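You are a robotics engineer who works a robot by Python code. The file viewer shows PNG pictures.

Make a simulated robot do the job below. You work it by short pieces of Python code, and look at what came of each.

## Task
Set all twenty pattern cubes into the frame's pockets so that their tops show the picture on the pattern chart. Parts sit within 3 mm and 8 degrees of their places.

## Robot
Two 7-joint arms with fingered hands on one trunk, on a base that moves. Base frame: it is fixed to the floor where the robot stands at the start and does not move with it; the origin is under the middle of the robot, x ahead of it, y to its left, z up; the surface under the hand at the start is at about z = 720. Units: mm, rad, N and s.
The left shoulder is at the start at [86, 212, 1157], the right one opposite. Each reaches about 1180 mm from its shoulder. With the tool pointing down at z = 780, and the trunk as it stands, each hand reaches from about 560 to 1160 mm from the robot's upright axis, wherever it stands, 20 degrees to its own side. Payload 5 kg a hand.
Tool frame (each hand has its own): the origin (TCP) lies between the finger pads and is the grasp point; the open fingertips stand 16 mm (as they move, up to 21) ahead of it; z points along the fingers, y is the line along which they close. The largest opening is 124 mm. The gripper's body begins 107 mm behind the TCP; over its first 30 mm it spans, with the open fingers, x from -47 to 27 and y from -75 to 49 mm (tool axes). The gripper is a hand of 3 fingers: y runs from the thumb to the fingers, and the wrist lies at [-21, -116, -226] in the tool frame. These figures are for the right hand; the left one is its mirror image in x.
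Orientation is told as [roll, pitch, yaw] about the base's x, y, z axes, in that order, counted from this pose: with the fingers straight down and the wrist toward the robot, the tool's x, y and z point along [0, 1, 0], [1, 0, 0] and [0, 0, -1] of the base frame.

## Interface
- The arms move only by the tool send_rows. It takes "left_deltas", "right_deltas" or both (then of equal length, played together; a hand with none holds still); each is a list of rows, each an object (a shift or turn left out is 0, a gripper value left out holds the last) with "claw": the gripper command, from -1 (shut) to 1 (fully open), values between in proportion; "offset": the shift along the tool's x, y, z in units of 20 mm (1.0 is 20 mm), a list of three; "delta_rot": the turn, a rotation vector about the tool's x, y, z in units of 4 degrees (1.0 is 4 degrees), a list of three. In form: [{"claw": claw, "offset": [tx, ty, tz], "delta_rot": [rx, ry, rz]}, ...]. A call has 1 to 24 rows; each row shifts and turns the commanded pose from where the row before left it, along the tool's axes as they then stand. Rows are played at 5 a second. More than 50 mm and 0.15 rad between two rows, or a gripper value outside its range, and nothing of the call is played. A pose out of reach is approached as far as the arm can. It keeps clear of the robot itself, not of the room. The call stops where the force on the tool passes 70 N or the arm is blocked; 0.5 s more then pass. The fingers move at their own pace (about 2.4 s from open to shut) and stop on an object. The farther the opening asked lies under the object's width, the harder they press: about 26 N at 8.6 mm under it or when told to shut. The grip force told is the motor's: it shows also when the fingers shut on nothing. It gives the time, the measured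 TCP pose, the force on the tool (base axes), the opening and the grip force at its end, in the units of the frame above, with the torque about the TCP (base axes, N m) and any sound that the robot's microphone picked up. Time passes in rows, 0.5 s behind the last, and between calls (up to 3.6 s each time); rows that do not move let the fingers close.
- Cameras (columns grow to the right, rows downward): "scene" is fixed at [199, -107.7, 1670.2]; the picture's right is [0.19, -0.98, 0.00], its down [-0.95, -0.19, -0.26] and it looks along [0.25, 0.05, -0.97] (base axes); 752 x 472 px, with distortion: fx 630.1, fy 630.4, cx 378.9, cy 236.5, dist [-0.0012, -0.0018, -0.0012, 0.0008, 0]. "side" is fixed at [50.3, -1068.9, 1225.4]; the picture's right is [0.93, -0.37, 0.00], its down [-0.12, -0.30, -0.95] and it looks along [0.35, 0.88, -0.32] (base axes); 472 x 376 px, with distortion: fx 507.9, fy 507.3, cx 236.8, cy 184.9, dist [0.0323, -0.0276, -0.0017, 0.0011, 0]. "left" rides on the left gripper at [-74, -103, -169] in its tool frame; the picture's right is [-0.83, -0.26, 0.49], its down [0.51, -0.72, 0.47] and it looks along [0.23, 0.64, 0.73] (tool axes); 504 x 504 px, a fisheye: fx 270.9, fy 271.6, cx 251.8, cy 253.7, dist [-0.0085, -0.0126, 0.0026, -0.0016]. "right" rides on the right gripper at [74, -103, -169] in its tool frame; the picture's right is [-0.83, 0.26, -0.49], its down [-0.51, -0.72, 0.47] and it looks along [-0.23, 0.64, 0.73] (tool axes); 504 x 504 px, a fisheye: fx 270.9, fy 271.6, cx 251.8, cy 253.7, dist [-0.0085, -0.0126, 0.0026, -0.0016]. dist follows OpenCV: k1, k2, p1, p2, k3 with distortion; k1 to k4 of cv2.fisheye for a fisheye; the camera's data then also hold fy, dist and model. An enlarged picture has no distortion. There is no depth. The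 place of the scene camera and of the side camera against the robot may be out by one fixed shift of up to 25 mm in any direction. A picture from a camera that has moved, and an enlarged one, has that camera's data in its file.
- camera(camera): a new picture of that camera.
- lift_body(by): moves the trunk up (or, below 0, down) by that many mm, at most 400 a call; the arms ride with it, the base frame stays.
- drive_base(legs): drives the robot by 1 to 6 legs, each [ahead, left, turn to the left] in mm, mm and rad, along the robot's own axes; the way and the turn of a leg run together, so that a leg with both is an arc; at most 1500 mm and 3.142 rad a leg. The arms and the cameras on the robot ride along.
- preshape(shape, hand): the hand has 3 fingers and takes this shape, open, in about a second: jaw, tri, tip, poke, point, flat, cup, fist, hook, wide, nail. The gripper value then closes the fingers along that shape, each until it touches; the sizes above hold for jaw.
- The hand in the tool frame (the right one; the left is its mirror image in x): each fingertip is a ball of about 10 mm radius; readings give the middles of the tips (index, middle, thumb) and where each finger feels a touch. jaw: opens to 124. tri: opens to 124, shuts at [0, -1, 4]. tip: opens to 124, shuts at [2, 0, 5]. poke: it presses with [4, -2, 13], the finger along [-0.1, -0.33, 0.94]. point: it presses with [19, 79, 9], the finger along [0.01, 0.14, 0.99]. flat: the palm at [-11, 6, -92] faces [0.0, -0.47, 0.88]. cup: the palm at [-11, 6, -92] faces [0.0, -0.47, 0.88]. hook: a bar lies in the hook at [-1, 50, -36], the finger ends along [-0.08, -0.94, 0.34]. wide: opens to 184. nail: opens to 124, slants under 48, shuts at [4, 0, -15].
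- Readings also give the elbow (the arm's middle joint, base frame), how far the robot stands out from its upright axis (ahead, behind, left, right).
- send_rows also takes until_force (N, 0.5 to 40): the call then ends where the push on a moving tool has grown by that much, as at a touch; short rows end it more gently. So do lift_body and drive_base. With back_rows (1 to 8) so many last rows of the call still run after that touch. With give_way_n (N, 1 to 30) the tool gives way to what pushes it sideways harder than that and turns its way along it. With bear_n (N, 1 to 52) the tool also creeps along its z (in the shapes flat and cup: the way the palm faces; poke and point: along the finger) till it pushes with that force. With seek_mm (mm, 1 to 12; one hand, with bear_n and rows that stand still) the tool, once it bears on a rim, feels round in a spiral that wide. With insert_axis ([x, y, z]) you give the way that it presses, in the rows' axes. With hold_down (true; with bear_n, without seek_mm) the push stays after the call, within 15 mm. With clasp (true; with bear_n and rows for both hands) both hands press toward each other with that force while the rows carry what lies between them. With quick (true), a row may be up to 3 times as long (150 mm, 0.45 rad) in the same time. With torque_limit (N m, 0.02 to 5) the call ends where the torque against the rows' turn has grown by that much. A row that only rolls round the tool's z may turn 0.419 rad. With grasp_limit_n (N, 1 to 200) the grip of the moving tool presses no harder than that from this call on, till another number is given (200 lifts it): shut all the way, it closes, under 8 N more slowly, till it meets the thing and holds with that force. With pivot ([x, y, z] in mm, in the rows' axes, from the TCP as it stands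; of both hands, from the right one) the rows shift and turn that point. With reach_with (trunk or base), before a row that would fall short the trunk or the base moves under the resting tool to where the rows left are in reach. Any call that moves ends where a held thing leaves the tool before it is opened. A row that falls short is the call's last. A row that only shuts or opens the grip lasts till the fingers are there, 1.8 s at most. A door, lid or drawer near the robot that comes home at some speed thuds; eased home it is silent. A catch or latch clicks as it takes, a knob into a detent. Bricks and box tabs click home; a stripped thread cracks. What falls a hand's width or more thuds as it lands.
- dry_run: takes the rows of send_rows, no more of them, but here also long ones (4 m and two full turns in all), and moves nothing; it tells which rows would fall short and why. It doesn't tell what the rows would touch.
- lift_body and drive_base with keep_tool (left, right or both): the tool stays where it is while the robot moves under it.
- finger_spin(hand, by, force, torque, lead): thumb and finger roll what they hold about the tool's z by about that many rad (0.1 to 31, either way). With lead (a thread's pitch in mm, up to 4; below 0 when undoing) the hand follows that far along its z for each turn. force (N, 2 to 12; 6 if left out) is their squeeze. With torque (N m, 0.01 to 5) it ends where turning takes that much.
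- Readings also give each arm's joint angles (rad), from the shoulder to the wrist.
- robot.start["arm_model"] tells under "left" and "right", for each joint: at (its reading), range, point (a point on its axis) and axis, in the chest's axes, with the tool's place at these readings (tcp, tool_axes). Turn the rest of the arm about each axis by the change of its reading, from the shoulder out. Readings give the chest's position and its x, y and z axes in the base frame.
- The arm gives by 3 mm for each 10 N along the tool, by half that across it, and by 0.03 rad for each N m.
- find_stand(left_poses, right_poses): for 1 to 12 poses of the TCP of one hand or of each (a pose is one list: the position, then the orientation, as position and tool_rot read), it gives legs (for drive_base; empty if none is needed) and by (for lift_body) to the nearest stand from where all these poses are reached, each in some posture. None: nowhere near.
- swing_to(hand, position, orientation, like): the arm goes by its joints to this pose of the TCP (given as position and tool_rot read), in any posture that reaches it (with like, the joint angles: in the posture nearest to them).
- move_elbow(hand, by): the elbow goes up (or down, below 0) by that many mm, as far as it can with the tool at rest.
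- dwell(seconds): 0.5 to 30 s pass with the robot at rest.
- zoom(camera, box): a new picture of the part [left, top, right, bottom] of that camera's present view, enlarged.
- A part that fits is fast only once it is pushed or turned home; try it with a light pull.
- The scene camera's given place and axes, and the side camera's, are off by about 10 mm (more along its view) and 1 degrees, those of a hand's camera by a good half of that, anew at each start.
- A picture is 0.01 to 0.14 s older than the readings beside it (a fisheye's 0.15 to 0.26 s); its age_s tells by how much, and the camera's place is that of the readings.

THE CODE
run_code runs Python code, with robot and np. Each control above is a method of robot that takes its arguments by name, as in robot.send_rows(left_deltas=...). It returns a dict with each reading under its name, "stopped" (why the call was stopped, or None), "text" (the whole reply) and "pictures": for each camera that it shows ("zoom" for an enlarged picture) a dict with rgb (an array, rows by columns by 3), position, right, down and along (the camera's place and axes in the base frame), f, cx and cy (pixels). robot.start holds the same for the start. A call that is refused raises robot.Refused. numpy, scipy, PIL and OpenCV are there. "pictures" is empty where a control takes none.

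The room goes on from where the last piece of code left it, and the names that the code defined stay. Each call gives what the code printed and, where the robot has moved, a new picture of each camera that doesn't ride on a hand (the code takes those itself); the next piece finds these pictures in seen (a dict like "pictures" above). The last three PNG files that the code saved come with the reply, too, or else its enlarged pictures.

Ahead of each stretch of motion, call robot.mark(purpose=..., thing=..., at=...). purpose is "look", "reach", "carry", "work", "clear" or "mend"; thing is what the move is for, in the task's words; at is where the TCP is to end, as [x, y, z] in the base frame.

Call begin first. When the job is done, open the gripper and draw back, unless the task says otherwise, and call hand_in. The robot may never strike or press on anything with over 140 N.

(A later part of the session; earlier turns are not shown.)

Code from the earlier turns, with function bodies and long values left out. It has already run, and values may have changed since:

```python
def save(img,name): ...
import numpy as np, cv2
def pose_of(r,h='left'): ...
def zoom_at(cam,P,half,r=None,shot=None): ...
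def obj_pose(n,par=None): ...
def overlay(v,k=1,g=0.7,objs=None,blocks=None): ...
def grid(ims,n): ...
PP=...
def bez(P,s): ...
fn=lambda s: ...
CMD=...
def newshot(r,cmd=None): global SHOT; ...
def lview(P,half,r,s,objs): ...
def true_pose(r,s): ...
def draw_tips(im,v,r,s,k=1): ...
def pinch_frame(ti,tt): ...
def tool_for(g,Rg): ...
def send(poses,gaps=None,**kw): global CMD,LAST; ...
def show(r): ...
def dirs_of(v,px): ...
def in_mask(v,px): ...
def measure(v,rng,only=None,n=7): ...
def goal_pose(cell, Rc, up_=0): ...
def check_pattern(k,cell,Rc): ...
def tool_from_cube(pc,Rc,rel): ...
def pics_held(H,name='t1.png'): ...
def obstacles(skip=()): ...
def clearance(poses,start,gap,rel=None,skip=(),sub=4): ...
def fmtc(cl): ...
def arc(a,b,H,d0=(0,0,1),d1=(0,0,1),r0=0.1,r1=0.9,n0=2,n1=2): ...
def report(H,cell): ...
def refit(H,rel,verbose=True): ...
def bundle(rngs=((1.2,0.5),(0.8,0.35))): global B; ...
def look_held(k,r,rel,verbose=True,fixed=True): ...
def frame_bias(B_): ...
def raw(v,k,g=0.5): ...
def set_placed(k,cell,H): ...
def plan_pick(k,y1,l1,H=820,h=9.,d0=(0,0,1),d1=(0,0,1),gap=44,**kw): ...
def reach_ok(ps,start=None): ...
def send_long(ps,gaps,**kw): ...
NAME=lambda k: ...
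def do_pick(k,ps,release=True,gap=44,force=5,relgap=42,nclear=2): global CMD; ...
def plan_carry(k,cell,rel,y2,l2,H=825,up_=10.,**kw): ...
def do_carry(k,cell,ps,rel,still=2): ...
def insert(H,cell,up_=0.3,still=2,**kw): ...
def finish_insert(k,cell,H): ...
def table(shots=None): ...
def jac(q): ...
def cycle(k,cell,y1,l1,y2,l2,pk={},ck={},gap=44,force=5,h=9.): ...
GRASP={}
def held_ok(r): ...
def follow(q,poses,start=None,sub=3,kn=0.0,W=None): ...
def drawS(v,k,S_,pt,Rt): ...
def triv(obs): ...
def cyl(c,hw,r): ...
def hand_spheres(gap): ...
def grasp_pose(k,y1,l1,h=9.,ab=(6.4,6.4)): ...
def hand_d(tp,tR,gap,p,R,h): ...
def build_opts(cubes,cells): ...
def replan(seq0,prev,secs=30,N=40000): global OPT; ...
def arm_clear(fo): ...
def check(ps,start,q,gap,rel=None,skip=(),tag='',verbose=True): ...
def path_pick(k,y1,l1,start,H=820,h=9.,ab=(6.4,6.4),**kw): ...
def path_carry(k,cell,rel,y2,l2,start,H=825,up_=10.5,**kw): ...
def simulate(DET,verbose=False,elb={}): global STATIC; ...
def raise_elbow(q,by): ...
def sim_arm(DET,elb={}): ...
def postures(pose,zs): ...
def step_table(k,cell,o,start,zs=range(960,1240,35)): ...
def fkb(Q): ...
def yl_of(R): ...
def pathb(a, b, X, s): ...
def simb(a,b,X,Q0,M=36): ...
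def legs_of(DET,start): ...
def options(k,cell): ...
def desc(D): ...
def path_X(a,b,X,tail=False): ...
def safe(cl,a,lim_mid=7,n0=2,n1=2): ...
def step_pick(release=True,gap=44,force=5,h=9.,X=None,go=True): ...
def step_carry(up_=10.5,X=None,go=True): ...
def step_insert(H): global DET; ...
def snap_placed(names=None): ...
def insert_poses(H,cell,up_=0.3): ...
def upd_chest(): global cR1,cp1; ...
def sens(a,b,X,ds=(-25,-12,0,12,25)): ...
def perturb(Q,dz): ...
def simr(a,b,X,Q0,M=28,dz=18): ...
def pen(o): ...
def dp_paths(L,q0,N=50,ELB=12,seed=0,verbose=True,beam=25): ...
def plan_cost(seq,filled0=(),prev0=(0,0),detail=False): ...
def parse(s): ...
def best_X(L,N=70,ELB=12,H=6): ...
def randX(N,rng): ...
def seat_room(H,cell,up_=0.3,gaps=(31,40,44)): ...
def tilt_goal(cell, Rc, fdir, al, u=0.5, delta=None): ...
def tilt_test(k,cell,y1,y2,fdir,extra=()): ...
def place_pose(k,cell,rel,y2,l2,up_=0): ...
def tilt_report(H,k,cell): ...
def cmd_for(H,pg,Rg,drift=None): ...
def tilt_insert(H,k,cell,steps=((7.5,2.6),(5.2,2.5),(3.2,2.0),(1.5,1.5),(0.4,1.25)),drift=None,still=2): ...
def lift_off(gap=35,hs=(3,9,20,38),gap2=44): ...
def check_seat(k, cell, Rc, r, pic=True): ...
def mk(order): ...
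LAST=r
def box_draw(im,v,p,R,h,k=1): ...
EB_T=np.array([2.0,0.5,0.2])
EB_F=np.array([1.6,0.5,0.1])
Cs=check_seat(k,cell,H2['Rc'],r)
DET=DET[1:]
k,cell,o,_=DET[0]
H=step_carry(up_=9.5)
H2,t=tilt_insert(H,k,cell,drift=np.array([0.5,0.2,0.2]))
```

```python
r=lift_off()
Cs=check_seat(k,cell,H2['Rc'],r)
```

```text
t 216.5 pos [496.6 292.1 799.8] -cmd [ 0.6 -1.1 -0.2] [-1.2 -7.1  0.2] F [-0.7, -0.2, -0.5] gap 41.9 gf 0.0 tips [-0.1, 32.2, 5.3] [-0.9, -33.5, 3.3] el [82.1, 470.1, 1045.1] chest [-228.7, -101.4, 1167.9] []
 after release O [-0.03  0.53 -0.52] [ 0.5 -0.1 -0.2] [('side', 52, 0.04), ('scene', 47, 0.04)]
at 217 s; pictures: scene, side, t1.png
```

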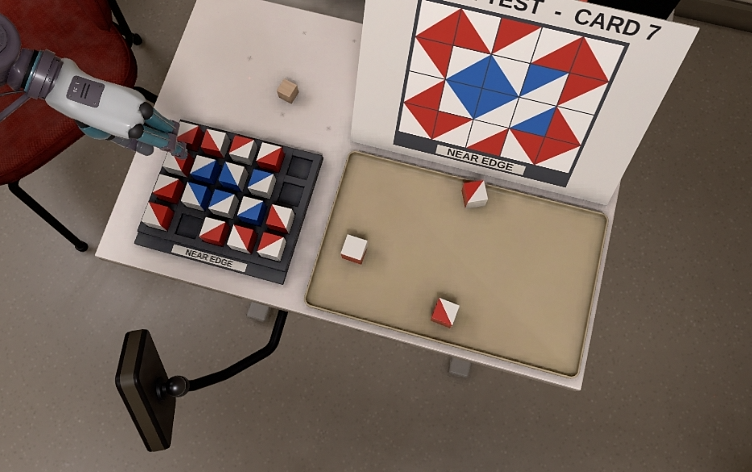

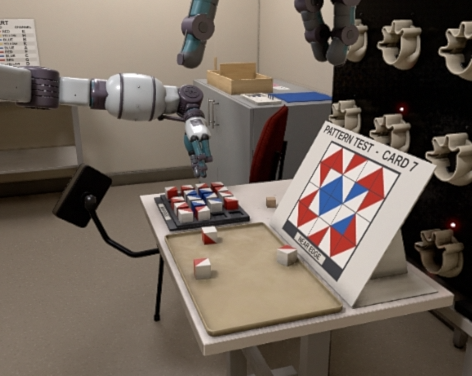

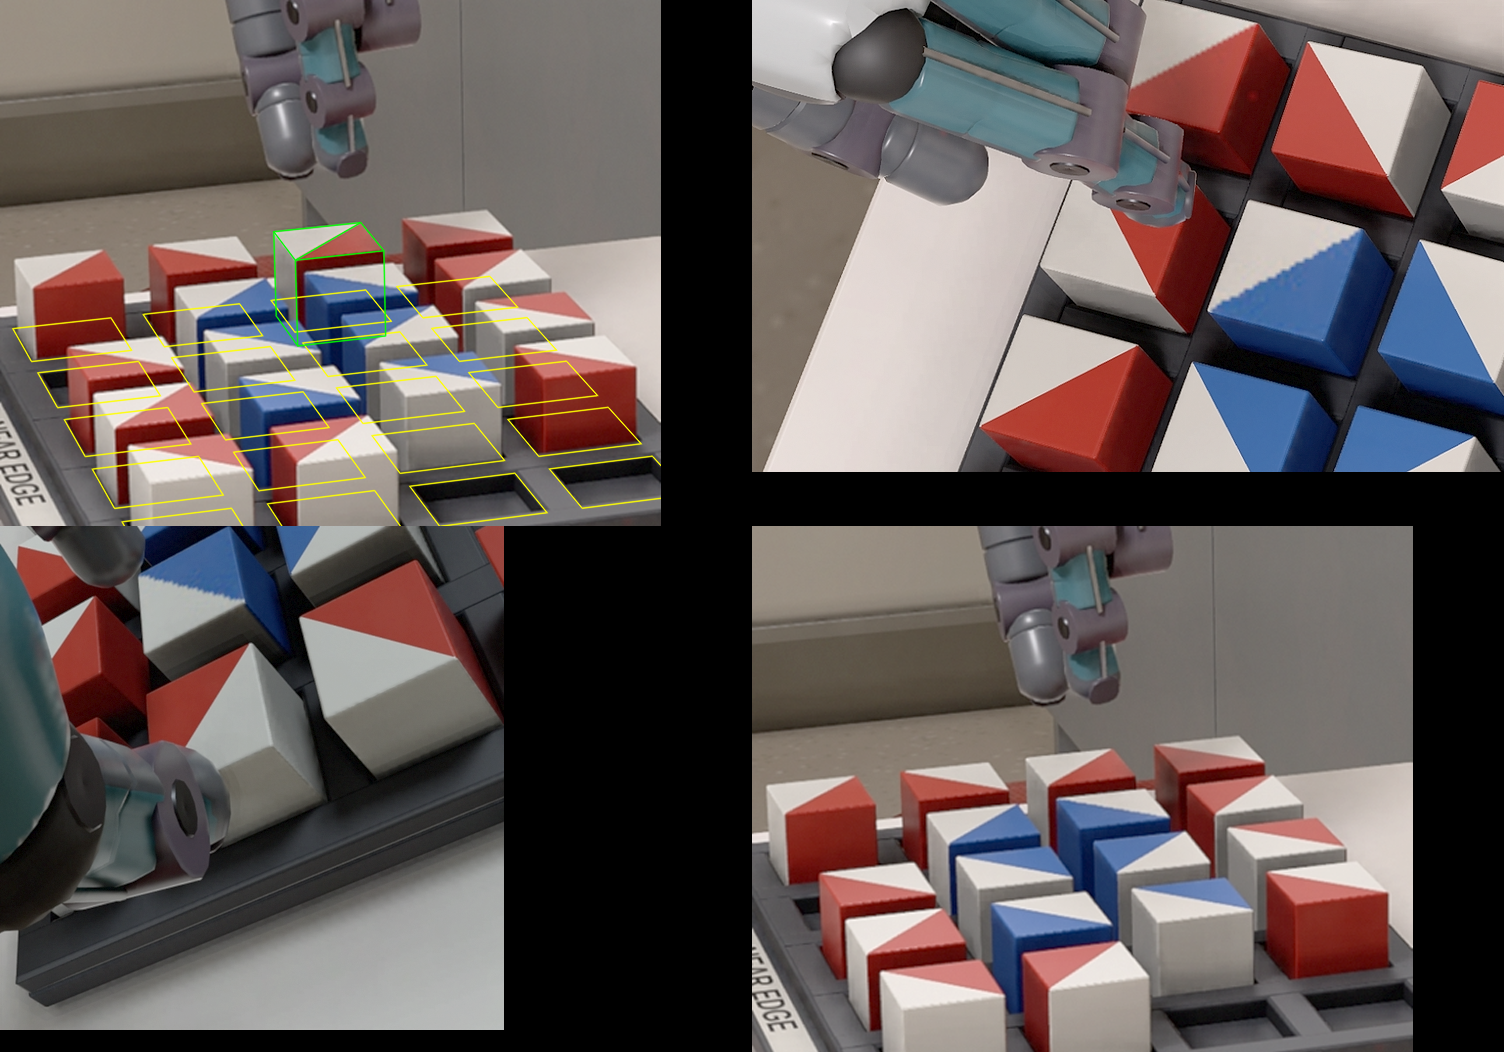

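```python
set_placed(k,cell,Cs); DET=DET[1:]
upd_chest(); vs=snap_placed(['G*','I*','D*','F*','T*','B*'])
k,cell,o,_=DET[0]; print(DET[0])
L=legs_of(DET,tuple(CMD)); tp,tR,rel,_=grasp_pose(k,o[0],o[1],h=6.3,ab=o[5]); b=(tp-EB_T,tR); L[0]=(L[0][0],L[0][1],b)
bp=dp_paths(L,LAST['left_joint angles'],N=200,ELB=12)
Xp=[h for h in bp[2] if h[0]!='elbow'][0][1]; print(Xp.round(2))
oo=sens(L[0][1],L[0][2],Xp)
step_pick(release=False,h=6.3,X=Xp,go=False)
ps=path_X(tuple(CMD),b,Xp); cl=clearance(ps,tuple(CMD),44,None,['C']); print(fmtc(cl))
fo=follow(LAST['left_joint angles'],ps,tuple(CMD)); a=arm_clear(fo)
for f,aa in zip(fo,a): print(f[0].round(2),aa.round(2))
v=zoom_at('scene',obj_pose('C')[0],62); v['objs']=['C']; v2=zoom_at('side',obj_pose('C')[0],39); v2['objs']=['C']
save(grid([overlay(v,1),overlay(v2,1.25)],2),'t1.png')
```

```text
B* (3, 2) [ 0.22 -0.74] 0.7 {'n': 48, 'med': 0.035, 'inl': 1.0}
  T* (0, 1) [-0.13 -0.01] 1.5 {'n': 57, 'med': 0.042, 'inl': 1.0}
  D* (2, 1) [ 0.12 -0.66] -0.0 {'n': 57, 'med': 0.031, 'inl': 1.0}
  G* (2, 0) [ 0.68 -0.25] -0.4 {'n': 48, 'med': 0.028, 'inl': 1.0}
  I* (3, 0) [0.01 0.15] 0.6 {'n': 57, 'med': 0.05, 'inl': 1.0}
  F* (1, 1) [-0.49  0.43] 0.1 {'n': 48, 'med': 0.024, 'inl': 1.0}
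('C', (3, 1), (20, 0, -4, 0, 0, None, 0, (9, 9)), 0)
cost 44.85986611637447
('pick C', [870.0, 869.0, -14.0], [1033.53, 82.23, 125.02, 0.35, -0.53, 16.89, 82.78])
('carry C', [824.0, 842.0, 0.0], [1105.93, 56.11, 123.42, 0.32, -0.77, 11.33, 15.06])
('pick J', [828.0, 842.0, 3.0], [1048.6, 40.41, 218.15, 0.34, -0.25, 8.01, 45.6])
('carry J', [831.0, 844.0, -2.0], [1141.54, 42.55, 136.96, 0.35, -0.26, 13.26, 63.86])
('pick Q', [824.0, 842.0, 0.0], [1069.26, 113.23, 131.81, 0.41, -1.33, 8.81, 42.48])
('carry Q', [824.0, 842.0, 0.0], [1131.97, 114.93, 165.68, 0.41, -0.74, 12.15, 22.54])
[869.55 868.62 -14.09   0.18   0.84   0.27   0.78   5.79]
 sens {'el': [979.43, 1005.41, 1028.65, 1053.21, 1086.72], 'dp': [66.88, 94.01, 117.97, 141.03, 170.21], 'mg': [0.32, 0.36, 0.4, 0.44, 0.41], 'w6': [-0.71, -0.66, -0.61, -0.56, -0.49]}
pick C 19 rows: 24O* 37O* 55O* 65O* 70F* 73F* 76L* 78S* 79S* 82N* 89N* 95J 96J 87ch 77ch 61C 29C 7C 4C
  pick C arm: panel 108 chart 212 table 151 joint margin 0.41 (end 0.46) elbow z 1019..1110 end 1019 [ 1.84  0.26 -1.55  1.49  0.61 -1.54  1.66]
24O* 37O* 55O* 65O* 70F* 73F* 76L* 78S* 79S* 82N* 89N* 95J 96J 87ch 77ch 64ch 41ch 21ri 8ri
[ 1.75  0.93 -1.25  1.04  2.34 -1.46 -1.63] [ 240.11  440.04  173.71    0.52 1050.01]
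[ 1.78  0.95 -1.25  1.11  2.34 -1.43 -1.56] [ 249.47  434.75  194.76    0.53 1059.56]
[ 1.77  1.01 -1.26  1.26  2.31 -1.26 -1.4 ] [ 248.4   426.15  205.16    0.55 1065.36]
[ 1.77  1.05 -1.28  1.4   2.25 -1.08 -1.24] [ 240.66  416.1   212.36    0.61 1071.36]
[ 1.79  1.08 -1.32  1.52  2.16 -0.91 -1.03] [ 229.55  403.49  219.01    0.7  1078.83]
[ 1.84  1.09 -1.38  1.63  2.   -0.76 -0.77] [ 214.97  388.85  225.99    0.86 1088.73]
[ 1.9   1.08 -1.47  1.72  1.77 -0.65 -0.43] [ 201.12  373.59  233.22    0.79 1100.72]
[ 1.96  1.05 -1.54  1.8   1.48 -0.61 -0.02] [ 188.96  358.7   239.14    0.72 1110.41]
[ 1.97  1.01 -1.56  1.85  1.18 -0.67  0.38] [ 177.01  344.39  241.08    0.66 1110.32]
[ 1.96  0.94 -1.54  1.89  0.96 -0.8   0.68] [ 168.28  332.19  239.83    0.62 1102.81]
[ 1.95  0.85 -1.52  1.9   0.82 -0.95  0.91] [ 162.73  322.85  237.85    0.61 1094.51]
[ 1.94  0.76 -1.51  1.89  0.74 -1.11  1.09] [ 159.94  317.01  235.78    0.62 1087.36]
[ 1.94  0.66 -1.51  1.86  0.7  -1.26  1.25] [ 164.14  311.14  233.32    0.66 1081.08]
[ 1.94  0.55 -1.51  1.8   0.68 -1.39  1.38] [ 170.96  301.46  229.9     0.62 1075.04]
[ 1.93  0.45 -1.51  1.72  0.67 -1.51  1.5 ] [ 154.51  287.2   224.31    0.5  1067.92]
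[ 1.92  0.34 -1.5   1.62  0.67 -1.6   1.61] [ 143.35  266.86  213.93    0.41 1058.  ]
[ 1.88  0.27 -1.52  1.53  0.65 -1.6   1.65] [ 127.86  237.17  187.76    0.41 1040.71]
[ 1.86  0.26 -1.54  1.5   0.62 -1.56  1.66] [ 115.36  220.    163.68    0.45 1026.4 ]
[ 1.84  0.26 -1.55  1.49  0.61 -1.54  1.66] [ 108.11  212.07  151.25    0.46 1019.03]
at 217 s; pictures: t1.png
```

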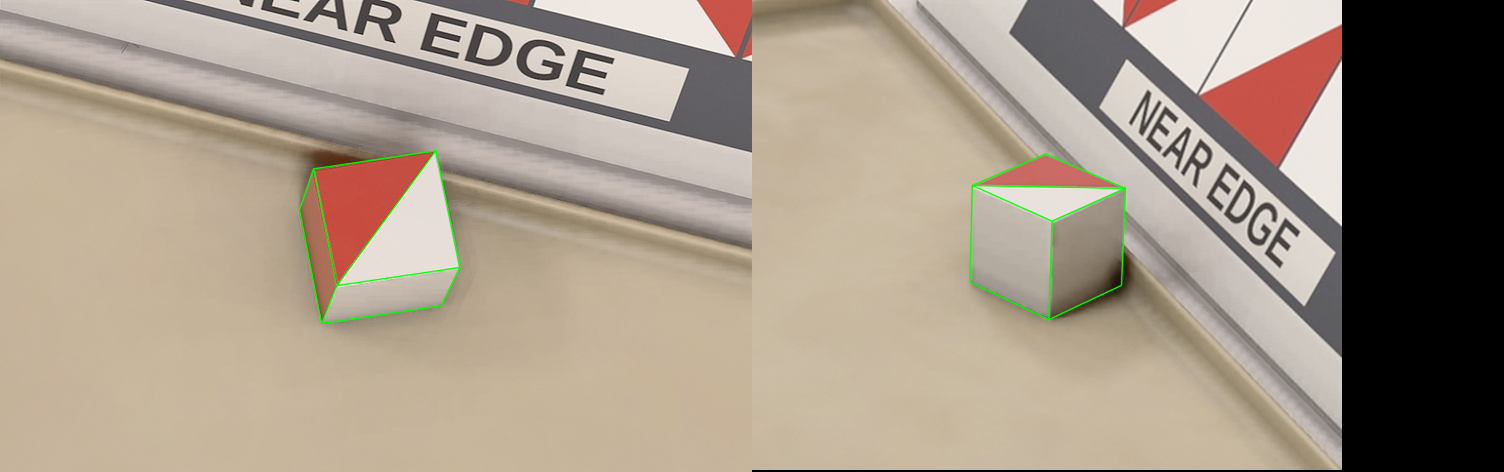

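```python
print(cl[-1][:3],cl[-2][:3])
G=step_pick(release=False,h=6.3,X=Xp)
```

```text
((np.float64(8.788431857933023), 'rim'), (99, '')) ((np.float64(21.07975656567005), 'rim'), (99, ''))
pick C 19 rows: 24O* 37O* 55O* 65O* 70F* 73F* 76L* 78S* 79S* 82N* 89N* 95J 96J 87ch 77ch 61C 29C 7C 4C
  pick C arm: panel 108 chart 212 table 151 joint margin 0.41 (end 0.46) elbow z 1019..1110 end 1019 [ 1.84  0.26 -1.55  1.49  0.61 -1.54  1.66]
t 222.3 pos [ 536.3 -180.   752.8] -cmd [ 0.2  1.6 -0.3] [ 1.6 -6.   1.3] F [-0.4, -0.4, -0.1] gap 25.2 gf 5.0 tips [-1.9, 21.4, 6.1] [-0.2, -26.6, 4.4] el [234.4, 194.4, 1000.8] chest [-228.7, -100.6, 1171.0] [('left_touch', [[-2.9, 13.8, 4.5], None, [-1.4, -18.0, 4.0]])]
shot 62 [ 0.6 -0.   0.6 -0.2  0.   0.1] None | held [('left', 40, 0.03, 0), ('side', 29, 0.09, 1)] sd [ 0.78  1.32  0.74 15.29 17.91 18.34]
 true-cmd [0.83 1.56 0.29] [ 1.4 -6.   1.4]  in hand [-1.81 -2.37 13.77] change [-0.92 -0.01  0.18] [ 0.6 -0.7  0.7]
at 222 s; pictures: scene, side, 668_zoom.png, 669_zoom.png, 670_zoom.png
```

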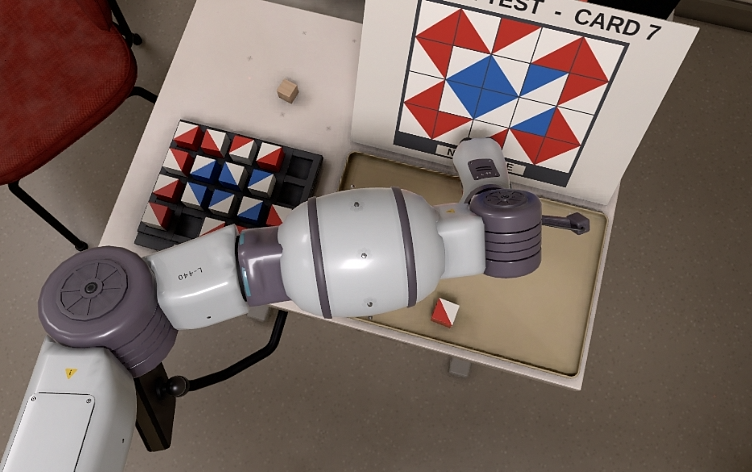

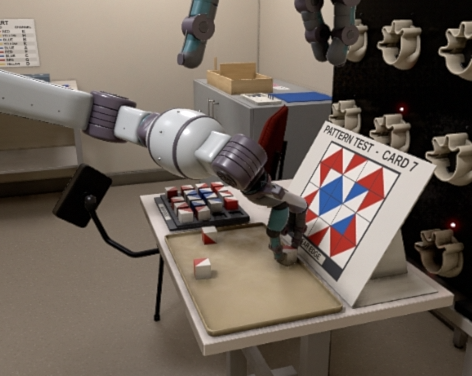

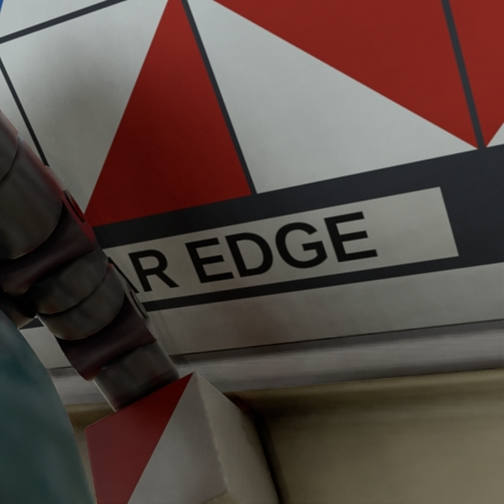

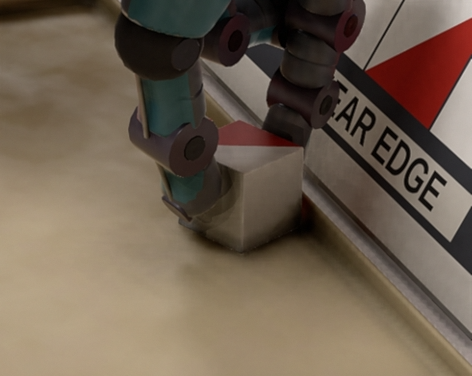

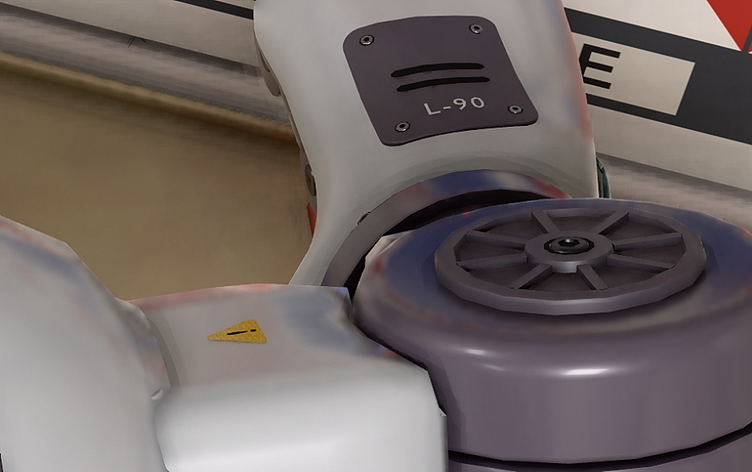

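```python
upd_chest()
k,cell,o,_=DET[0]; rel=GRASP[k]['rel']; L=legs_of(DET,tuple(CMD))[1:]
tp,tR=place_pose(k,cell,rel,o[2],o[3],9.5); b=(tp-EB_F,tR); L[0]=(L[0][0],tuple(CMD),b)
bp=dp_paths(L,LAST['left_joint angles'],N=300,ELB=12)
b2=dp_paths(L,LAST['left_joint angles'],N=300,ELB=1000)
Xp=b2[2][0][1]; print(Xp.round(2))
oo=sens(L[0][1],L[0][2],Xp,ds=(-25,-12,0,12,25))
step_carry(up_=9.5,X=Xp,go=False)
ps=path_X(tuple(CMD),b,Xp,tail=True); fo=follow(LAST['left_joint angles'],ps,tuple(CMD)); a=arm_clear(fo)
for f,aa in zip(fo,a): print(f[0].round(2),aa.round(2))
```

```text
cost 34.345389794322294
('carry C', [824.0, 842.0, 0.0], [1094.1, 52.88, 124.8, 0.32, -0.8, 11.29, 15.67])
('pick J', [825.0, 856.0, -26.0], [1051.42, 40.15, 218.21, 0.28, -0.24, 10.88, 51.86])
('carry J', [825.0, 863.0, -15.0], [1141.13, 43.45, 137.03, 0.31, -0.25, 13.62, 62.24])
('pick Q', [824.0, 842.0, 0.0], [1068.41, 112.76, 131.81, 0.41, -1.33, 8.81, 42.47])
('carry Q', [824.0, 842.0, 0.0], [1133.23, 114.46, 165.68, 0.41, -0.74, 12.15, 22.64])
cost 35.97643166086127
('carry C', [824.0, 842.0, 0.0], [1094.1, 52.88, 124.8, 0.32, -0.8, 11.29, 15.67])
('pick J', [849.0, 851.0, 22.0], [1039.48, 35.86, 218.19, 0.33, -0.26, 9.96, 53.39])
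('carry J', [825.0, 843.0, -1.0], [1124.43, 39.39, 136.96, 0.36, -0.28, 12.86, 59.19])
('pick Q', [824.0, 842.0, -6.0], [1047.67, 102.85, 131.81, 0.37, -1.36, 8.81, 42.69])
('carry Q', [824.0, 842.0, 0.0], [1120.01, 104.72, 165.68, 0.41, -0.8, 12.15, 23.18])
[824.   842.     0.     0.1    0.84   0.1    0.84   0.  ]
 sens {'el': [1083.18, 1089.48, 1094.11, 1098.69, 1104.02], 'dp': [52.92, 52.92, 52.92, 52.92, 52.92], 'mg': [0.32, 0.32, 0.32, 0.32, 0.32], 'w6': [-0.81, -0.81, -0.81, -0.8, -0.8]}
carry C 15 rows: 7ri/0ri 23ri/10ri 47ri/33ri 63ri/52ri 64J/59J 55J/50J 54J/48J 50N*/35N* 46N*/35N* 44E*/34E* 39B*/29B* 30B*/16B* 18D*/9B* 9D*/7fr 7D*/3fr
  carry C arm: panel 54 chart 219 table 129 joint margin 0.32 (end 0.36) elbow z 1008..1102 end 1094 [ 1.66  1.34 -1.55  2.15  0.2  -0.81  1.42]
[ 1.8   0.26 -1.48  1.5   0.57 -1.58  1.62] [  97.14  219.53  156.41    0.42 1008.87]
[ 1.83  0.29 -1.47  1.55  0.59 -1.6   1.6 ] [ 108.92  237.86  176.67    0.4  1020.93]
[ 1.84  0.39 -1.47  1.67  0.59 -1.59  1.57] [ 118.92  265.03  188.72    0.41 1030.01]
[ 1.84  0.49 -1.47  1.78  0.57 -1.57  1.55] [ 131.22  287.41  193.31    0.44 1035.61]
[ 1.84  0.59 -1.48  1.88  0.55 -1.53  1.53] [ 132.48  307.86  195.87    0.48 1040.95]
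[ 1.83  0.7  -1.48  1.96  0.52 -1.48  1.5 ] [ 116.58  326.76  197.54    0.53 1046.64]
[ 1.83  0.8  -1.49  2.04  0.5  -1.42  1.47] [ 111.39  345.03  198.81    0.48 1053.24]
[ 1.81  0.91 -1.49  2.1   0.47 -1.34  1.44] [ 104.6   364.69  199.82    0.42 1060.99]
[ 1.8   1.02 -1.5   2.15  0.44 -1.24  1.41] [ 103.63  388.28  200.59    0.37 1070.2 ]
[ 1.78  1.13 -1.51  2.18  0.41 -1.13  1.38] [ 111.54  414.7   196.84    0.33 1080.81]
[ 1.76  1.24 -1.51  2.2   0.37 -1.01  1.36] [ 101.14  443.06  187.78    0.32 1092.57]
[ 1.72  1.34 -1.53  2.19  0.31 -0.86  1.35] [  84.86  469.07  169.58    0.32 1102.87]
[ 1.68  1.35 -1.54  2.17  0.24 -0.82  1.39] [  65.86  467.37  144.29    0.35 1099.08]
[ 1.67  1.34 -1.55  2.16  0.21 -0.81  1.41] [  57.61  462.68  133.44    0.36 1095.38]
[ 1.66  1.34 -1.55  2.15  0.2  -0.81  1.42] [  54.96  461.12  129.83    0.36 1094.11]
at 222 s; pictures: none, as the robot has not moved
```

```python
H=step_carry(up_=9.5,X=Xp)
t=tilt_report(H,k,cell)
```

```text
carry C 15 rows: 7ri/0ri 23ri/10ri 47ri/33ri 63ri/52ri 64J/59J 55J/50J 54J/48J 50N*/35N* 46N*/35N* 44E*/34E* 39B*/29B* 30B*/16B* 18D*/9B* 9D*/7fr 7D*/3fr
  carry C arm: panel 54 chart 219 table 129 joint margin 0.32 (end 0.36) elbow z 1008..1102 end 1094 [ 1.66  1.34 -1.55  2.15  0.2  -0.81  1.42]
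t 225.9 pos [395.7 245.8 770.2] -cmd [ 1.3 -0.5 -2.6] [-2.5 -2.4  5.2] F [0.3, 0.1, 0.2] gap 25.4 gf 5.3 tips [-2.2, 21.3, 6.9] [-1.1, -25.9, 2.7] el [-80.3, 570.6, 1092.8] chest [-227.9, -101.0, 1172.3] [('left_touch', [[-1.6, 14.0, 4.6], None, [-0.8, -18.2, 3.3]])]
shot 63 [-0.8  0.2  1.1 -0.3 -0.2 -2.6] {'n': 486, 'med': 0.103, 'inl': 0.98} | held [('left', 61, 0.04, 0), ('side', 44, 0.25, 6), ('scene', 61, 0.06, 0)] sd [0.12 0.1  0.14 6.24 7.77 6.8 ]
 true-cmd [ 0.41 -0.27 -1.44] [-2.8 -2.6  2.6]  in hand [-1.83 -2.36 13.78] change [-0.02  0.02  0.01] [-0.4  0.2  0. ]
 cube - seat [-4.56 -0.57 11.81] deg [ -1.1 -16.5   0.2]
 low edge: {'delta': 1.71, 'side': 0.92, 'u': 7.87, 'tilt': 16.53, 'roll': -0.05, 'yaw': 0.2}
at 226 s; pictures: scene, side, t1.png
```

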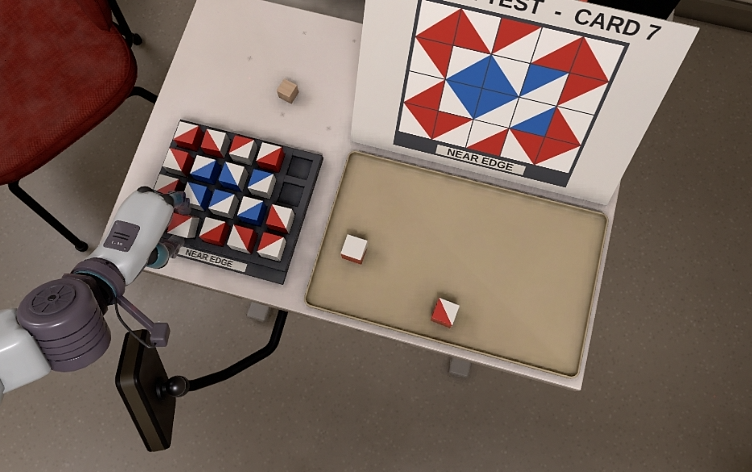

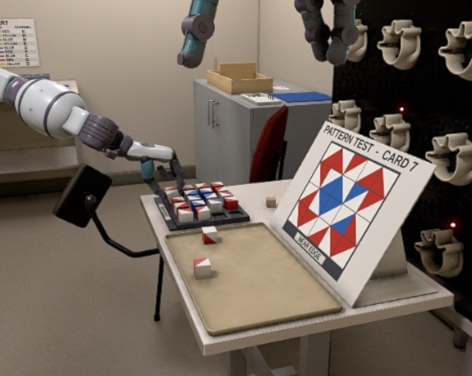

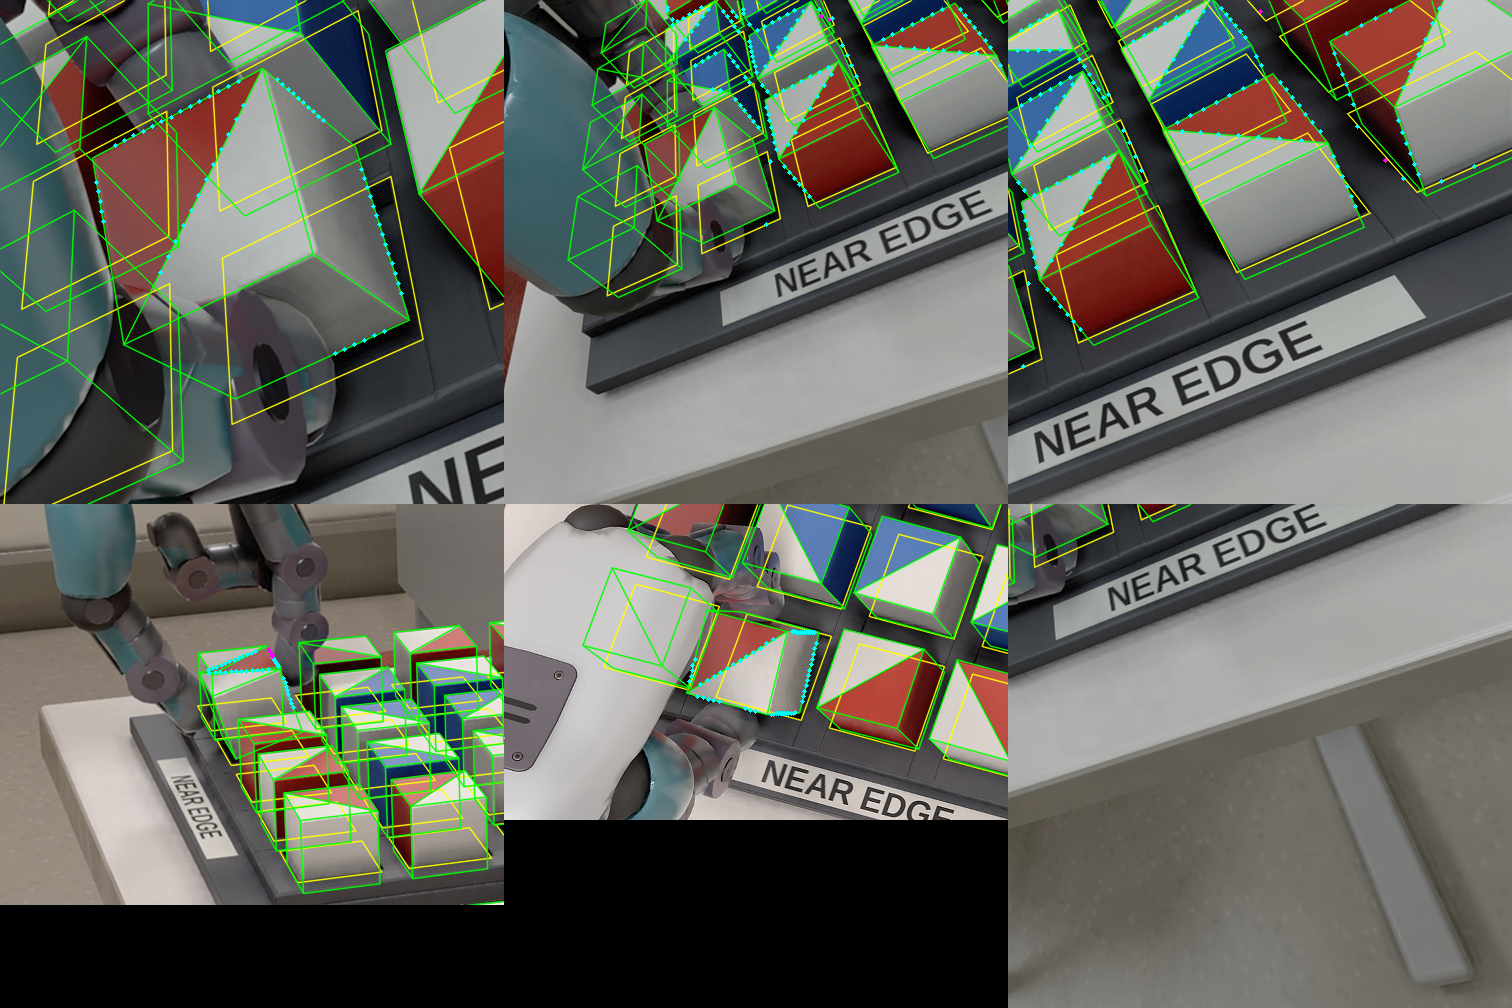

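```python
upd_chest(); p,R=pose_of(LAST); cam=p+R@np.array([-74,-103,-169.]); dcam=np.linalg.norm(PP-(cam-[0,0,8]),axis=1).min(); print(cam,dcam); assert dcam>35
H2,t=tilt_insert(H,k,cell,steps=((6.6,2.5),(4.8,2.4),(3.0,2.0),(1.5,1.5),(0.4,1.25)),drift=np.array([0.3,0.5,0.4]))
```

```text
[242.981 174.946 897.882] 77.58812722187801
 panel 52.0
t 227.4 pos [394.7 246.5 763.9] -cmd [ 0.6 -0.2 -0.9] [-2.2 -5.7 -0.2] F [0.8, -0.3, 0.5] gap 25.4 gf 5.4 tips [-2.1, 22.0, 5.6] [-1.1, -25.9, 2.7] el [-83.6, 565.2, 1087.1] chest [-228.0, -101.0, 1172.3] [('left_touch', [[-1.9, 14.4, 4.6], None, [-0.7, -18.3, 3.2]])]
 mean force [0.66, -0.04, 0.34]
shot 64 [ 0.1  0.8  0.8 -1.3 -0.9  0.1] {'n': 422, 'med': 0.089, 'inl': 0.99} | held [('left', 49, 0.04, 0), ('side', 40, 0.25, 1), ('scene', 54, 0.07, 0)] sd [0.14 0.12 0.17 7.7  8.72 6.95]
 true-cmd [ 0.72  0.58 -0.16] [-3.5 -6.6 -0.1]  in hand [-1.99 -2.18 13.75] change [-0.16  0.18 -0.02] [-0.4  0.1  0.2]
 low edge: {'delta': 1.66, 'side': -0.27, 'u': 1.26, 'tilt': 16.6, 'roll': -0.1, 'yaw': -0.28}
at 227 s; pictures: scene, side, t1.png
```

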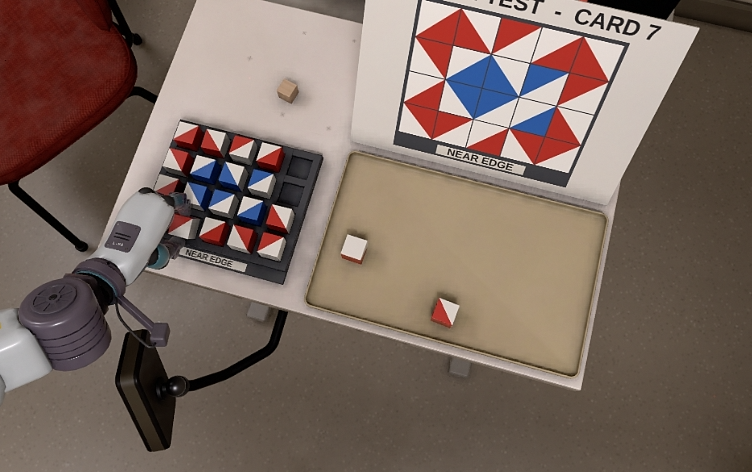

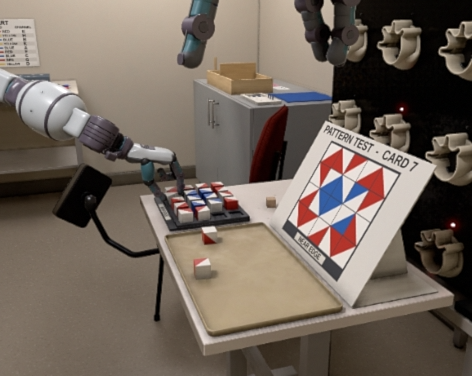

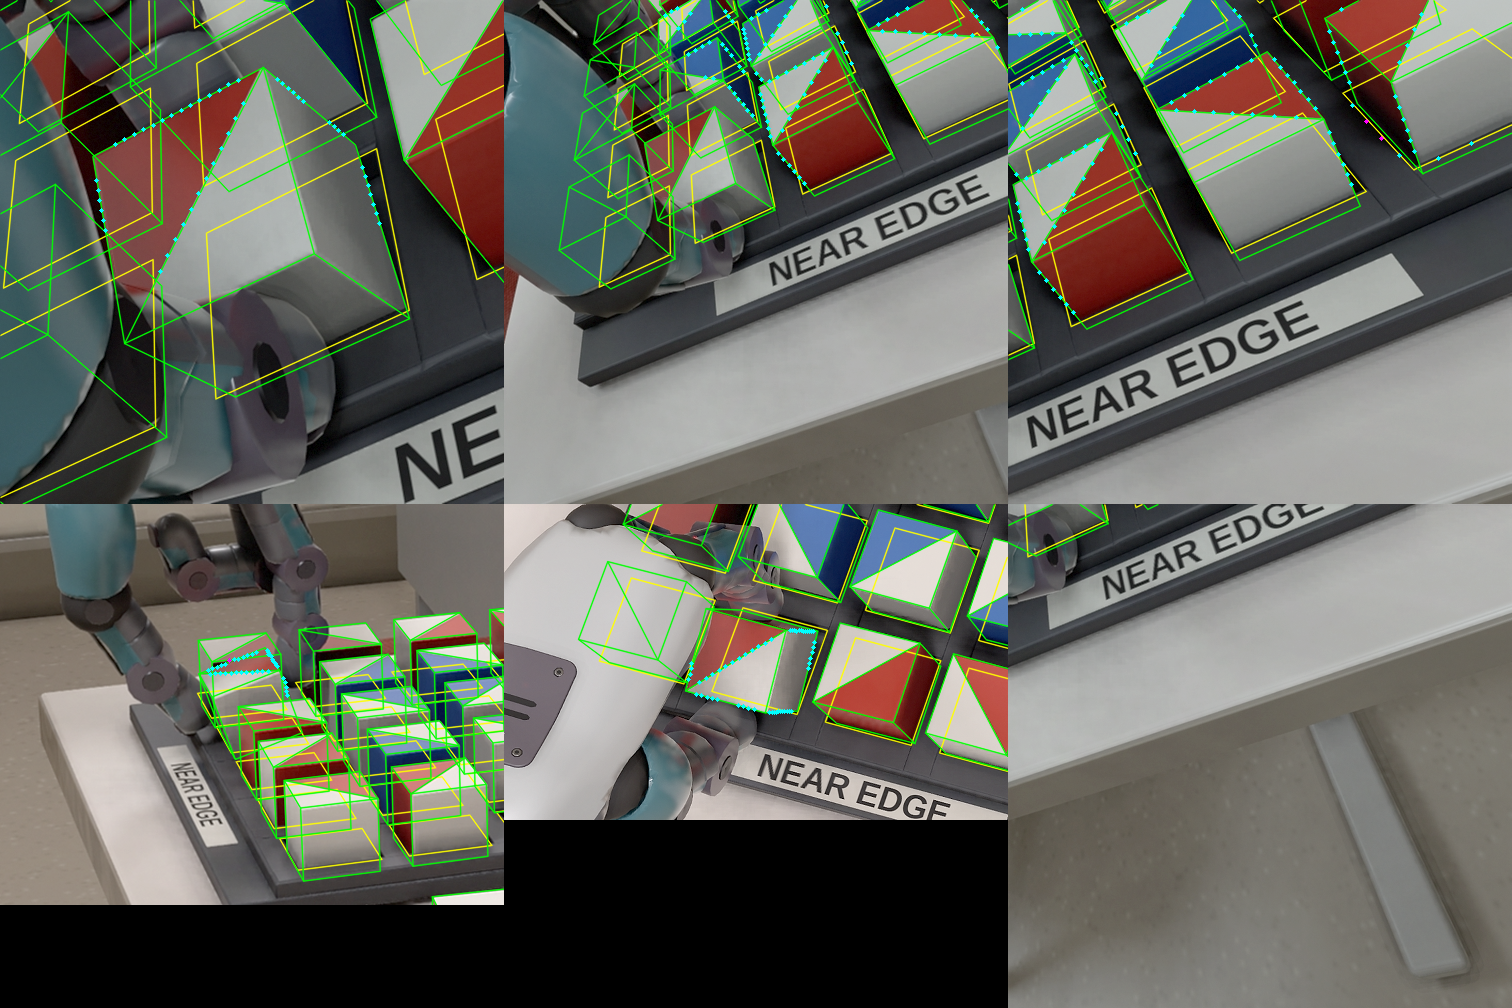

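```python
r=lift_off()
Cs=check_seat(k,cell,H2['Rc'],r)
```

```text
t 229.7 pos [394.1 246.4 800.2] -cmd [ 0.  -0.3 -2.6] [-2.2 -4.7 -1.2] F [-0.4, -0.1, -0.5] gap 43.6 gf 0.0 tips [-1.1, 32.0, 5.1] [0.2, -32.3, 3.2] el [-89.1, 571.2, 1101.4] chest [-228.3, -101.1, 1172.3] []
 after release C [-0.27  0.45 -0.01] [-0.4  0.3 -0.1] [('side', 46, 0.05), ('scene', 58, 0.03)]
at 230 s; pictures: scene, side, t1.png
```

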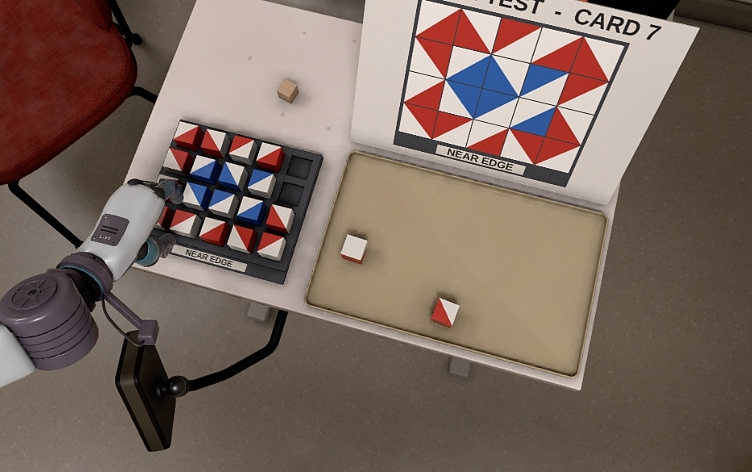

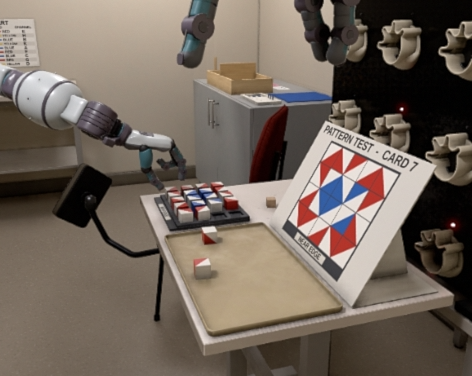

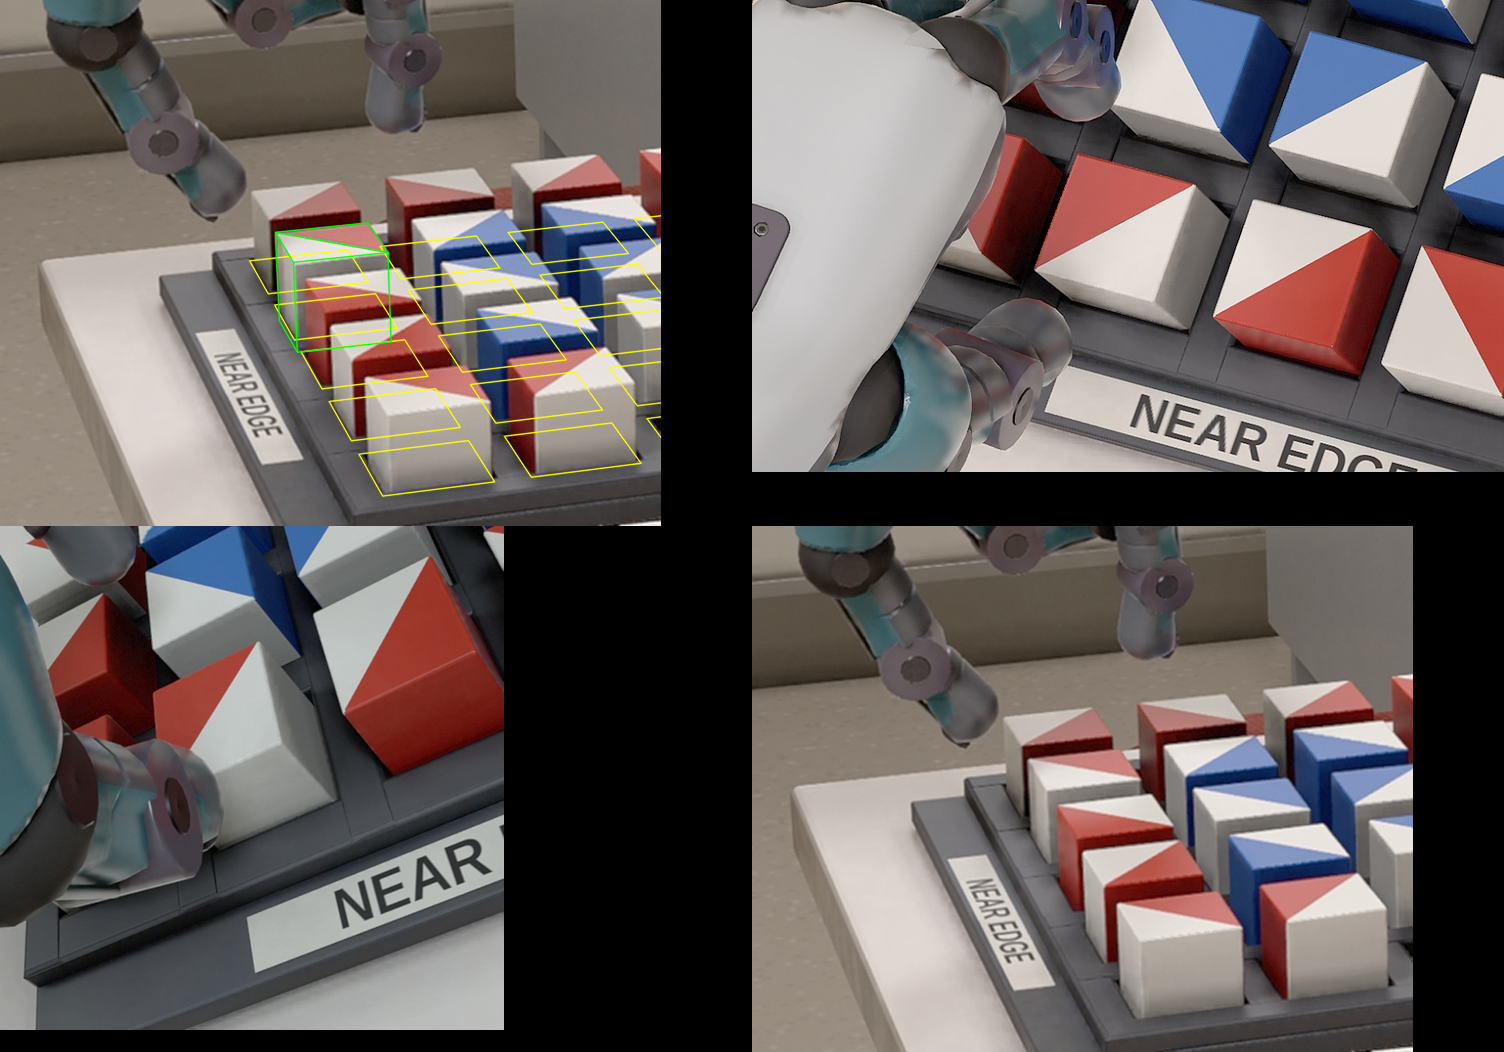

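```python
set_placed(k,cell,Cs); DET=DET[1:]
upd_chest(); vs=snap_placed(['S*','H*','N*','K*','R*'])
k,cell,o,_=DET[0]; print(DET[0])
L=legs_of(DET,tuple(CMD))
b2=dp_paths(L,LAST['left_joint angles'],N=500,ELB=1000)
Xp=b2[2][0][1]; print(Xp.round(2))
oo=sens(L[0][1],L[0][2],Xp)
step_pick(release=False,X=Xp,go=False)
ps=path_X(tuple(CMD),L[0][2],Xp)
fo=follow(LAST['left_joint angles'],ps,tuple(CMD)); a=arm_clear(fo)
for f,aa in zip(fo,a): print(f[0].round(2),aa.round(2))
```

```text
K* (0, 2) [ 0.76 -0.47] 0.5 {'n': 48, 'med': 0.036, 'inl': 1.0}
  N* (2, 4) [0.08 0.23] 0.7 {'n': 57, 'med': 0.043, 'inl': 1.0}
  H* (0, 3) [0.57 0.22] 0.5 {'n': 48, 'med': 0.016, 'inl': 1.0}
  R* (0, 0) [ 0.5  -0.22] 0.2 {'n': 48, 'med': 0.119, 'inl': 0.98}
  S* (1, 3) [ 0.82 -0.87] -0.0 {'n': 48, 'med': 0.029, 'inl': 1.0}
('J', (0, 4), (-8, 45, -4, -45, 0, (6.4, 6.4), 0, (9, 9)), 0)
cost 30.864318914849743
('pick J', [824.0, 848.0, 13.0], [1033.08, 33.42, 218.18, 0.32, -0.27, 8.79, 53.93])
('carry J', [824.0, 842.0, 0.0], [1113.6, 37.03, 136.96, 0.35, -0.29, 12.78, 56.54])
('pick Q', [824.0, 842.0, 0.0], [1035.79, 93.37, 131.81, 0.38, -1.38, 8.81, 42.5])
('carry Q', [824.0, 842.0, 0.0], [1113.21, 96.11, 165.68, 0.41, -0.82, 12.15, 23.51])
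[824.43 848.28  13.06   0.11   0.78   0.1    0.66   7.07]
 sens {'el': [988.54, 1012.67, 1033.07, 1051.7, 1071.34], 'dp': [27.84, 36.36, 43.43, 49.79, 56.44], 'mg': [0.32, 0.32, 0.32, 0.32, 0.32], 'w6': [-0.42, -0.37, -0.32, -0.28, -0.25]}
pick J 11 rows: 24C* 31C* 36B* 40B* 45E* 50M* 53M* 58J 28J 5J 4J
  pick J arm: panel 43 chart 309 table 72 joint margin 0.33 (end 0.61) elbow z 1032..1104 end 1032 [ 1.67  1.01 -1.58  1.9   0.91 -0.32  1.37]
[ 1.68  1.36 -1.48  2.19  0.33 -0.83  1.34] [  89.47  477.39  172.2     0.33 1104.74]
[ 1.68  1.36 -1.47  2.18  0.38 -0.8   1.38] [  96.63  476.1   177.29    0.33 1104.84]
[ 1.68  1.34 -1.45  2.16  0.46 -0.76  1.45] [ 103.15  468.57  180.91    0.35 1101.7 ]
[ 1.68  1.31 -1.44  2.14  0.52 -0.71  1.51] [ 106.24  457.13  180.66    0.37 1096.08]
[ 1.67  1.28 -1.43  2.12  0.58 -0.64  1.57] [ 106.85  442.19  176.51    0.39 1088.23]
[ 1.66  1.23 -1.42  2.09  0.64 -0.56  1.61] [ 105.83  423.25  168.36    0.42 1078.44]
[ 1.66  1.18 -1.44  2.06  0.73 -0.47  1.59] [  99.75  398.25  156.1     0.46 1068.  ]
[ 1.72  1.11 -1.5   2.01  0.88 -0.42  1.47] [  92.45  366.05  146.16    0.5  1063.39]
[ 1.73  1.04 -1.57  1.95  0.97 -0.38  1.36] [  71.61  332.12  117.35    0.56 1054.91]
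[ 1.69  1.02 -1.58  1.92  0.93 -0.34  1.36] [  52.68  316.35   87.46    0.59 1040.5 ]
[ 1.67  1.01 -1.58  1.9   0.91 -0.32  1.37] [  43.43  309.3    72.55    0.61 1032.9 ]
at 230 s; pictures: 698_zoom.png, 699_zoom.png, 700_zoom.png
```

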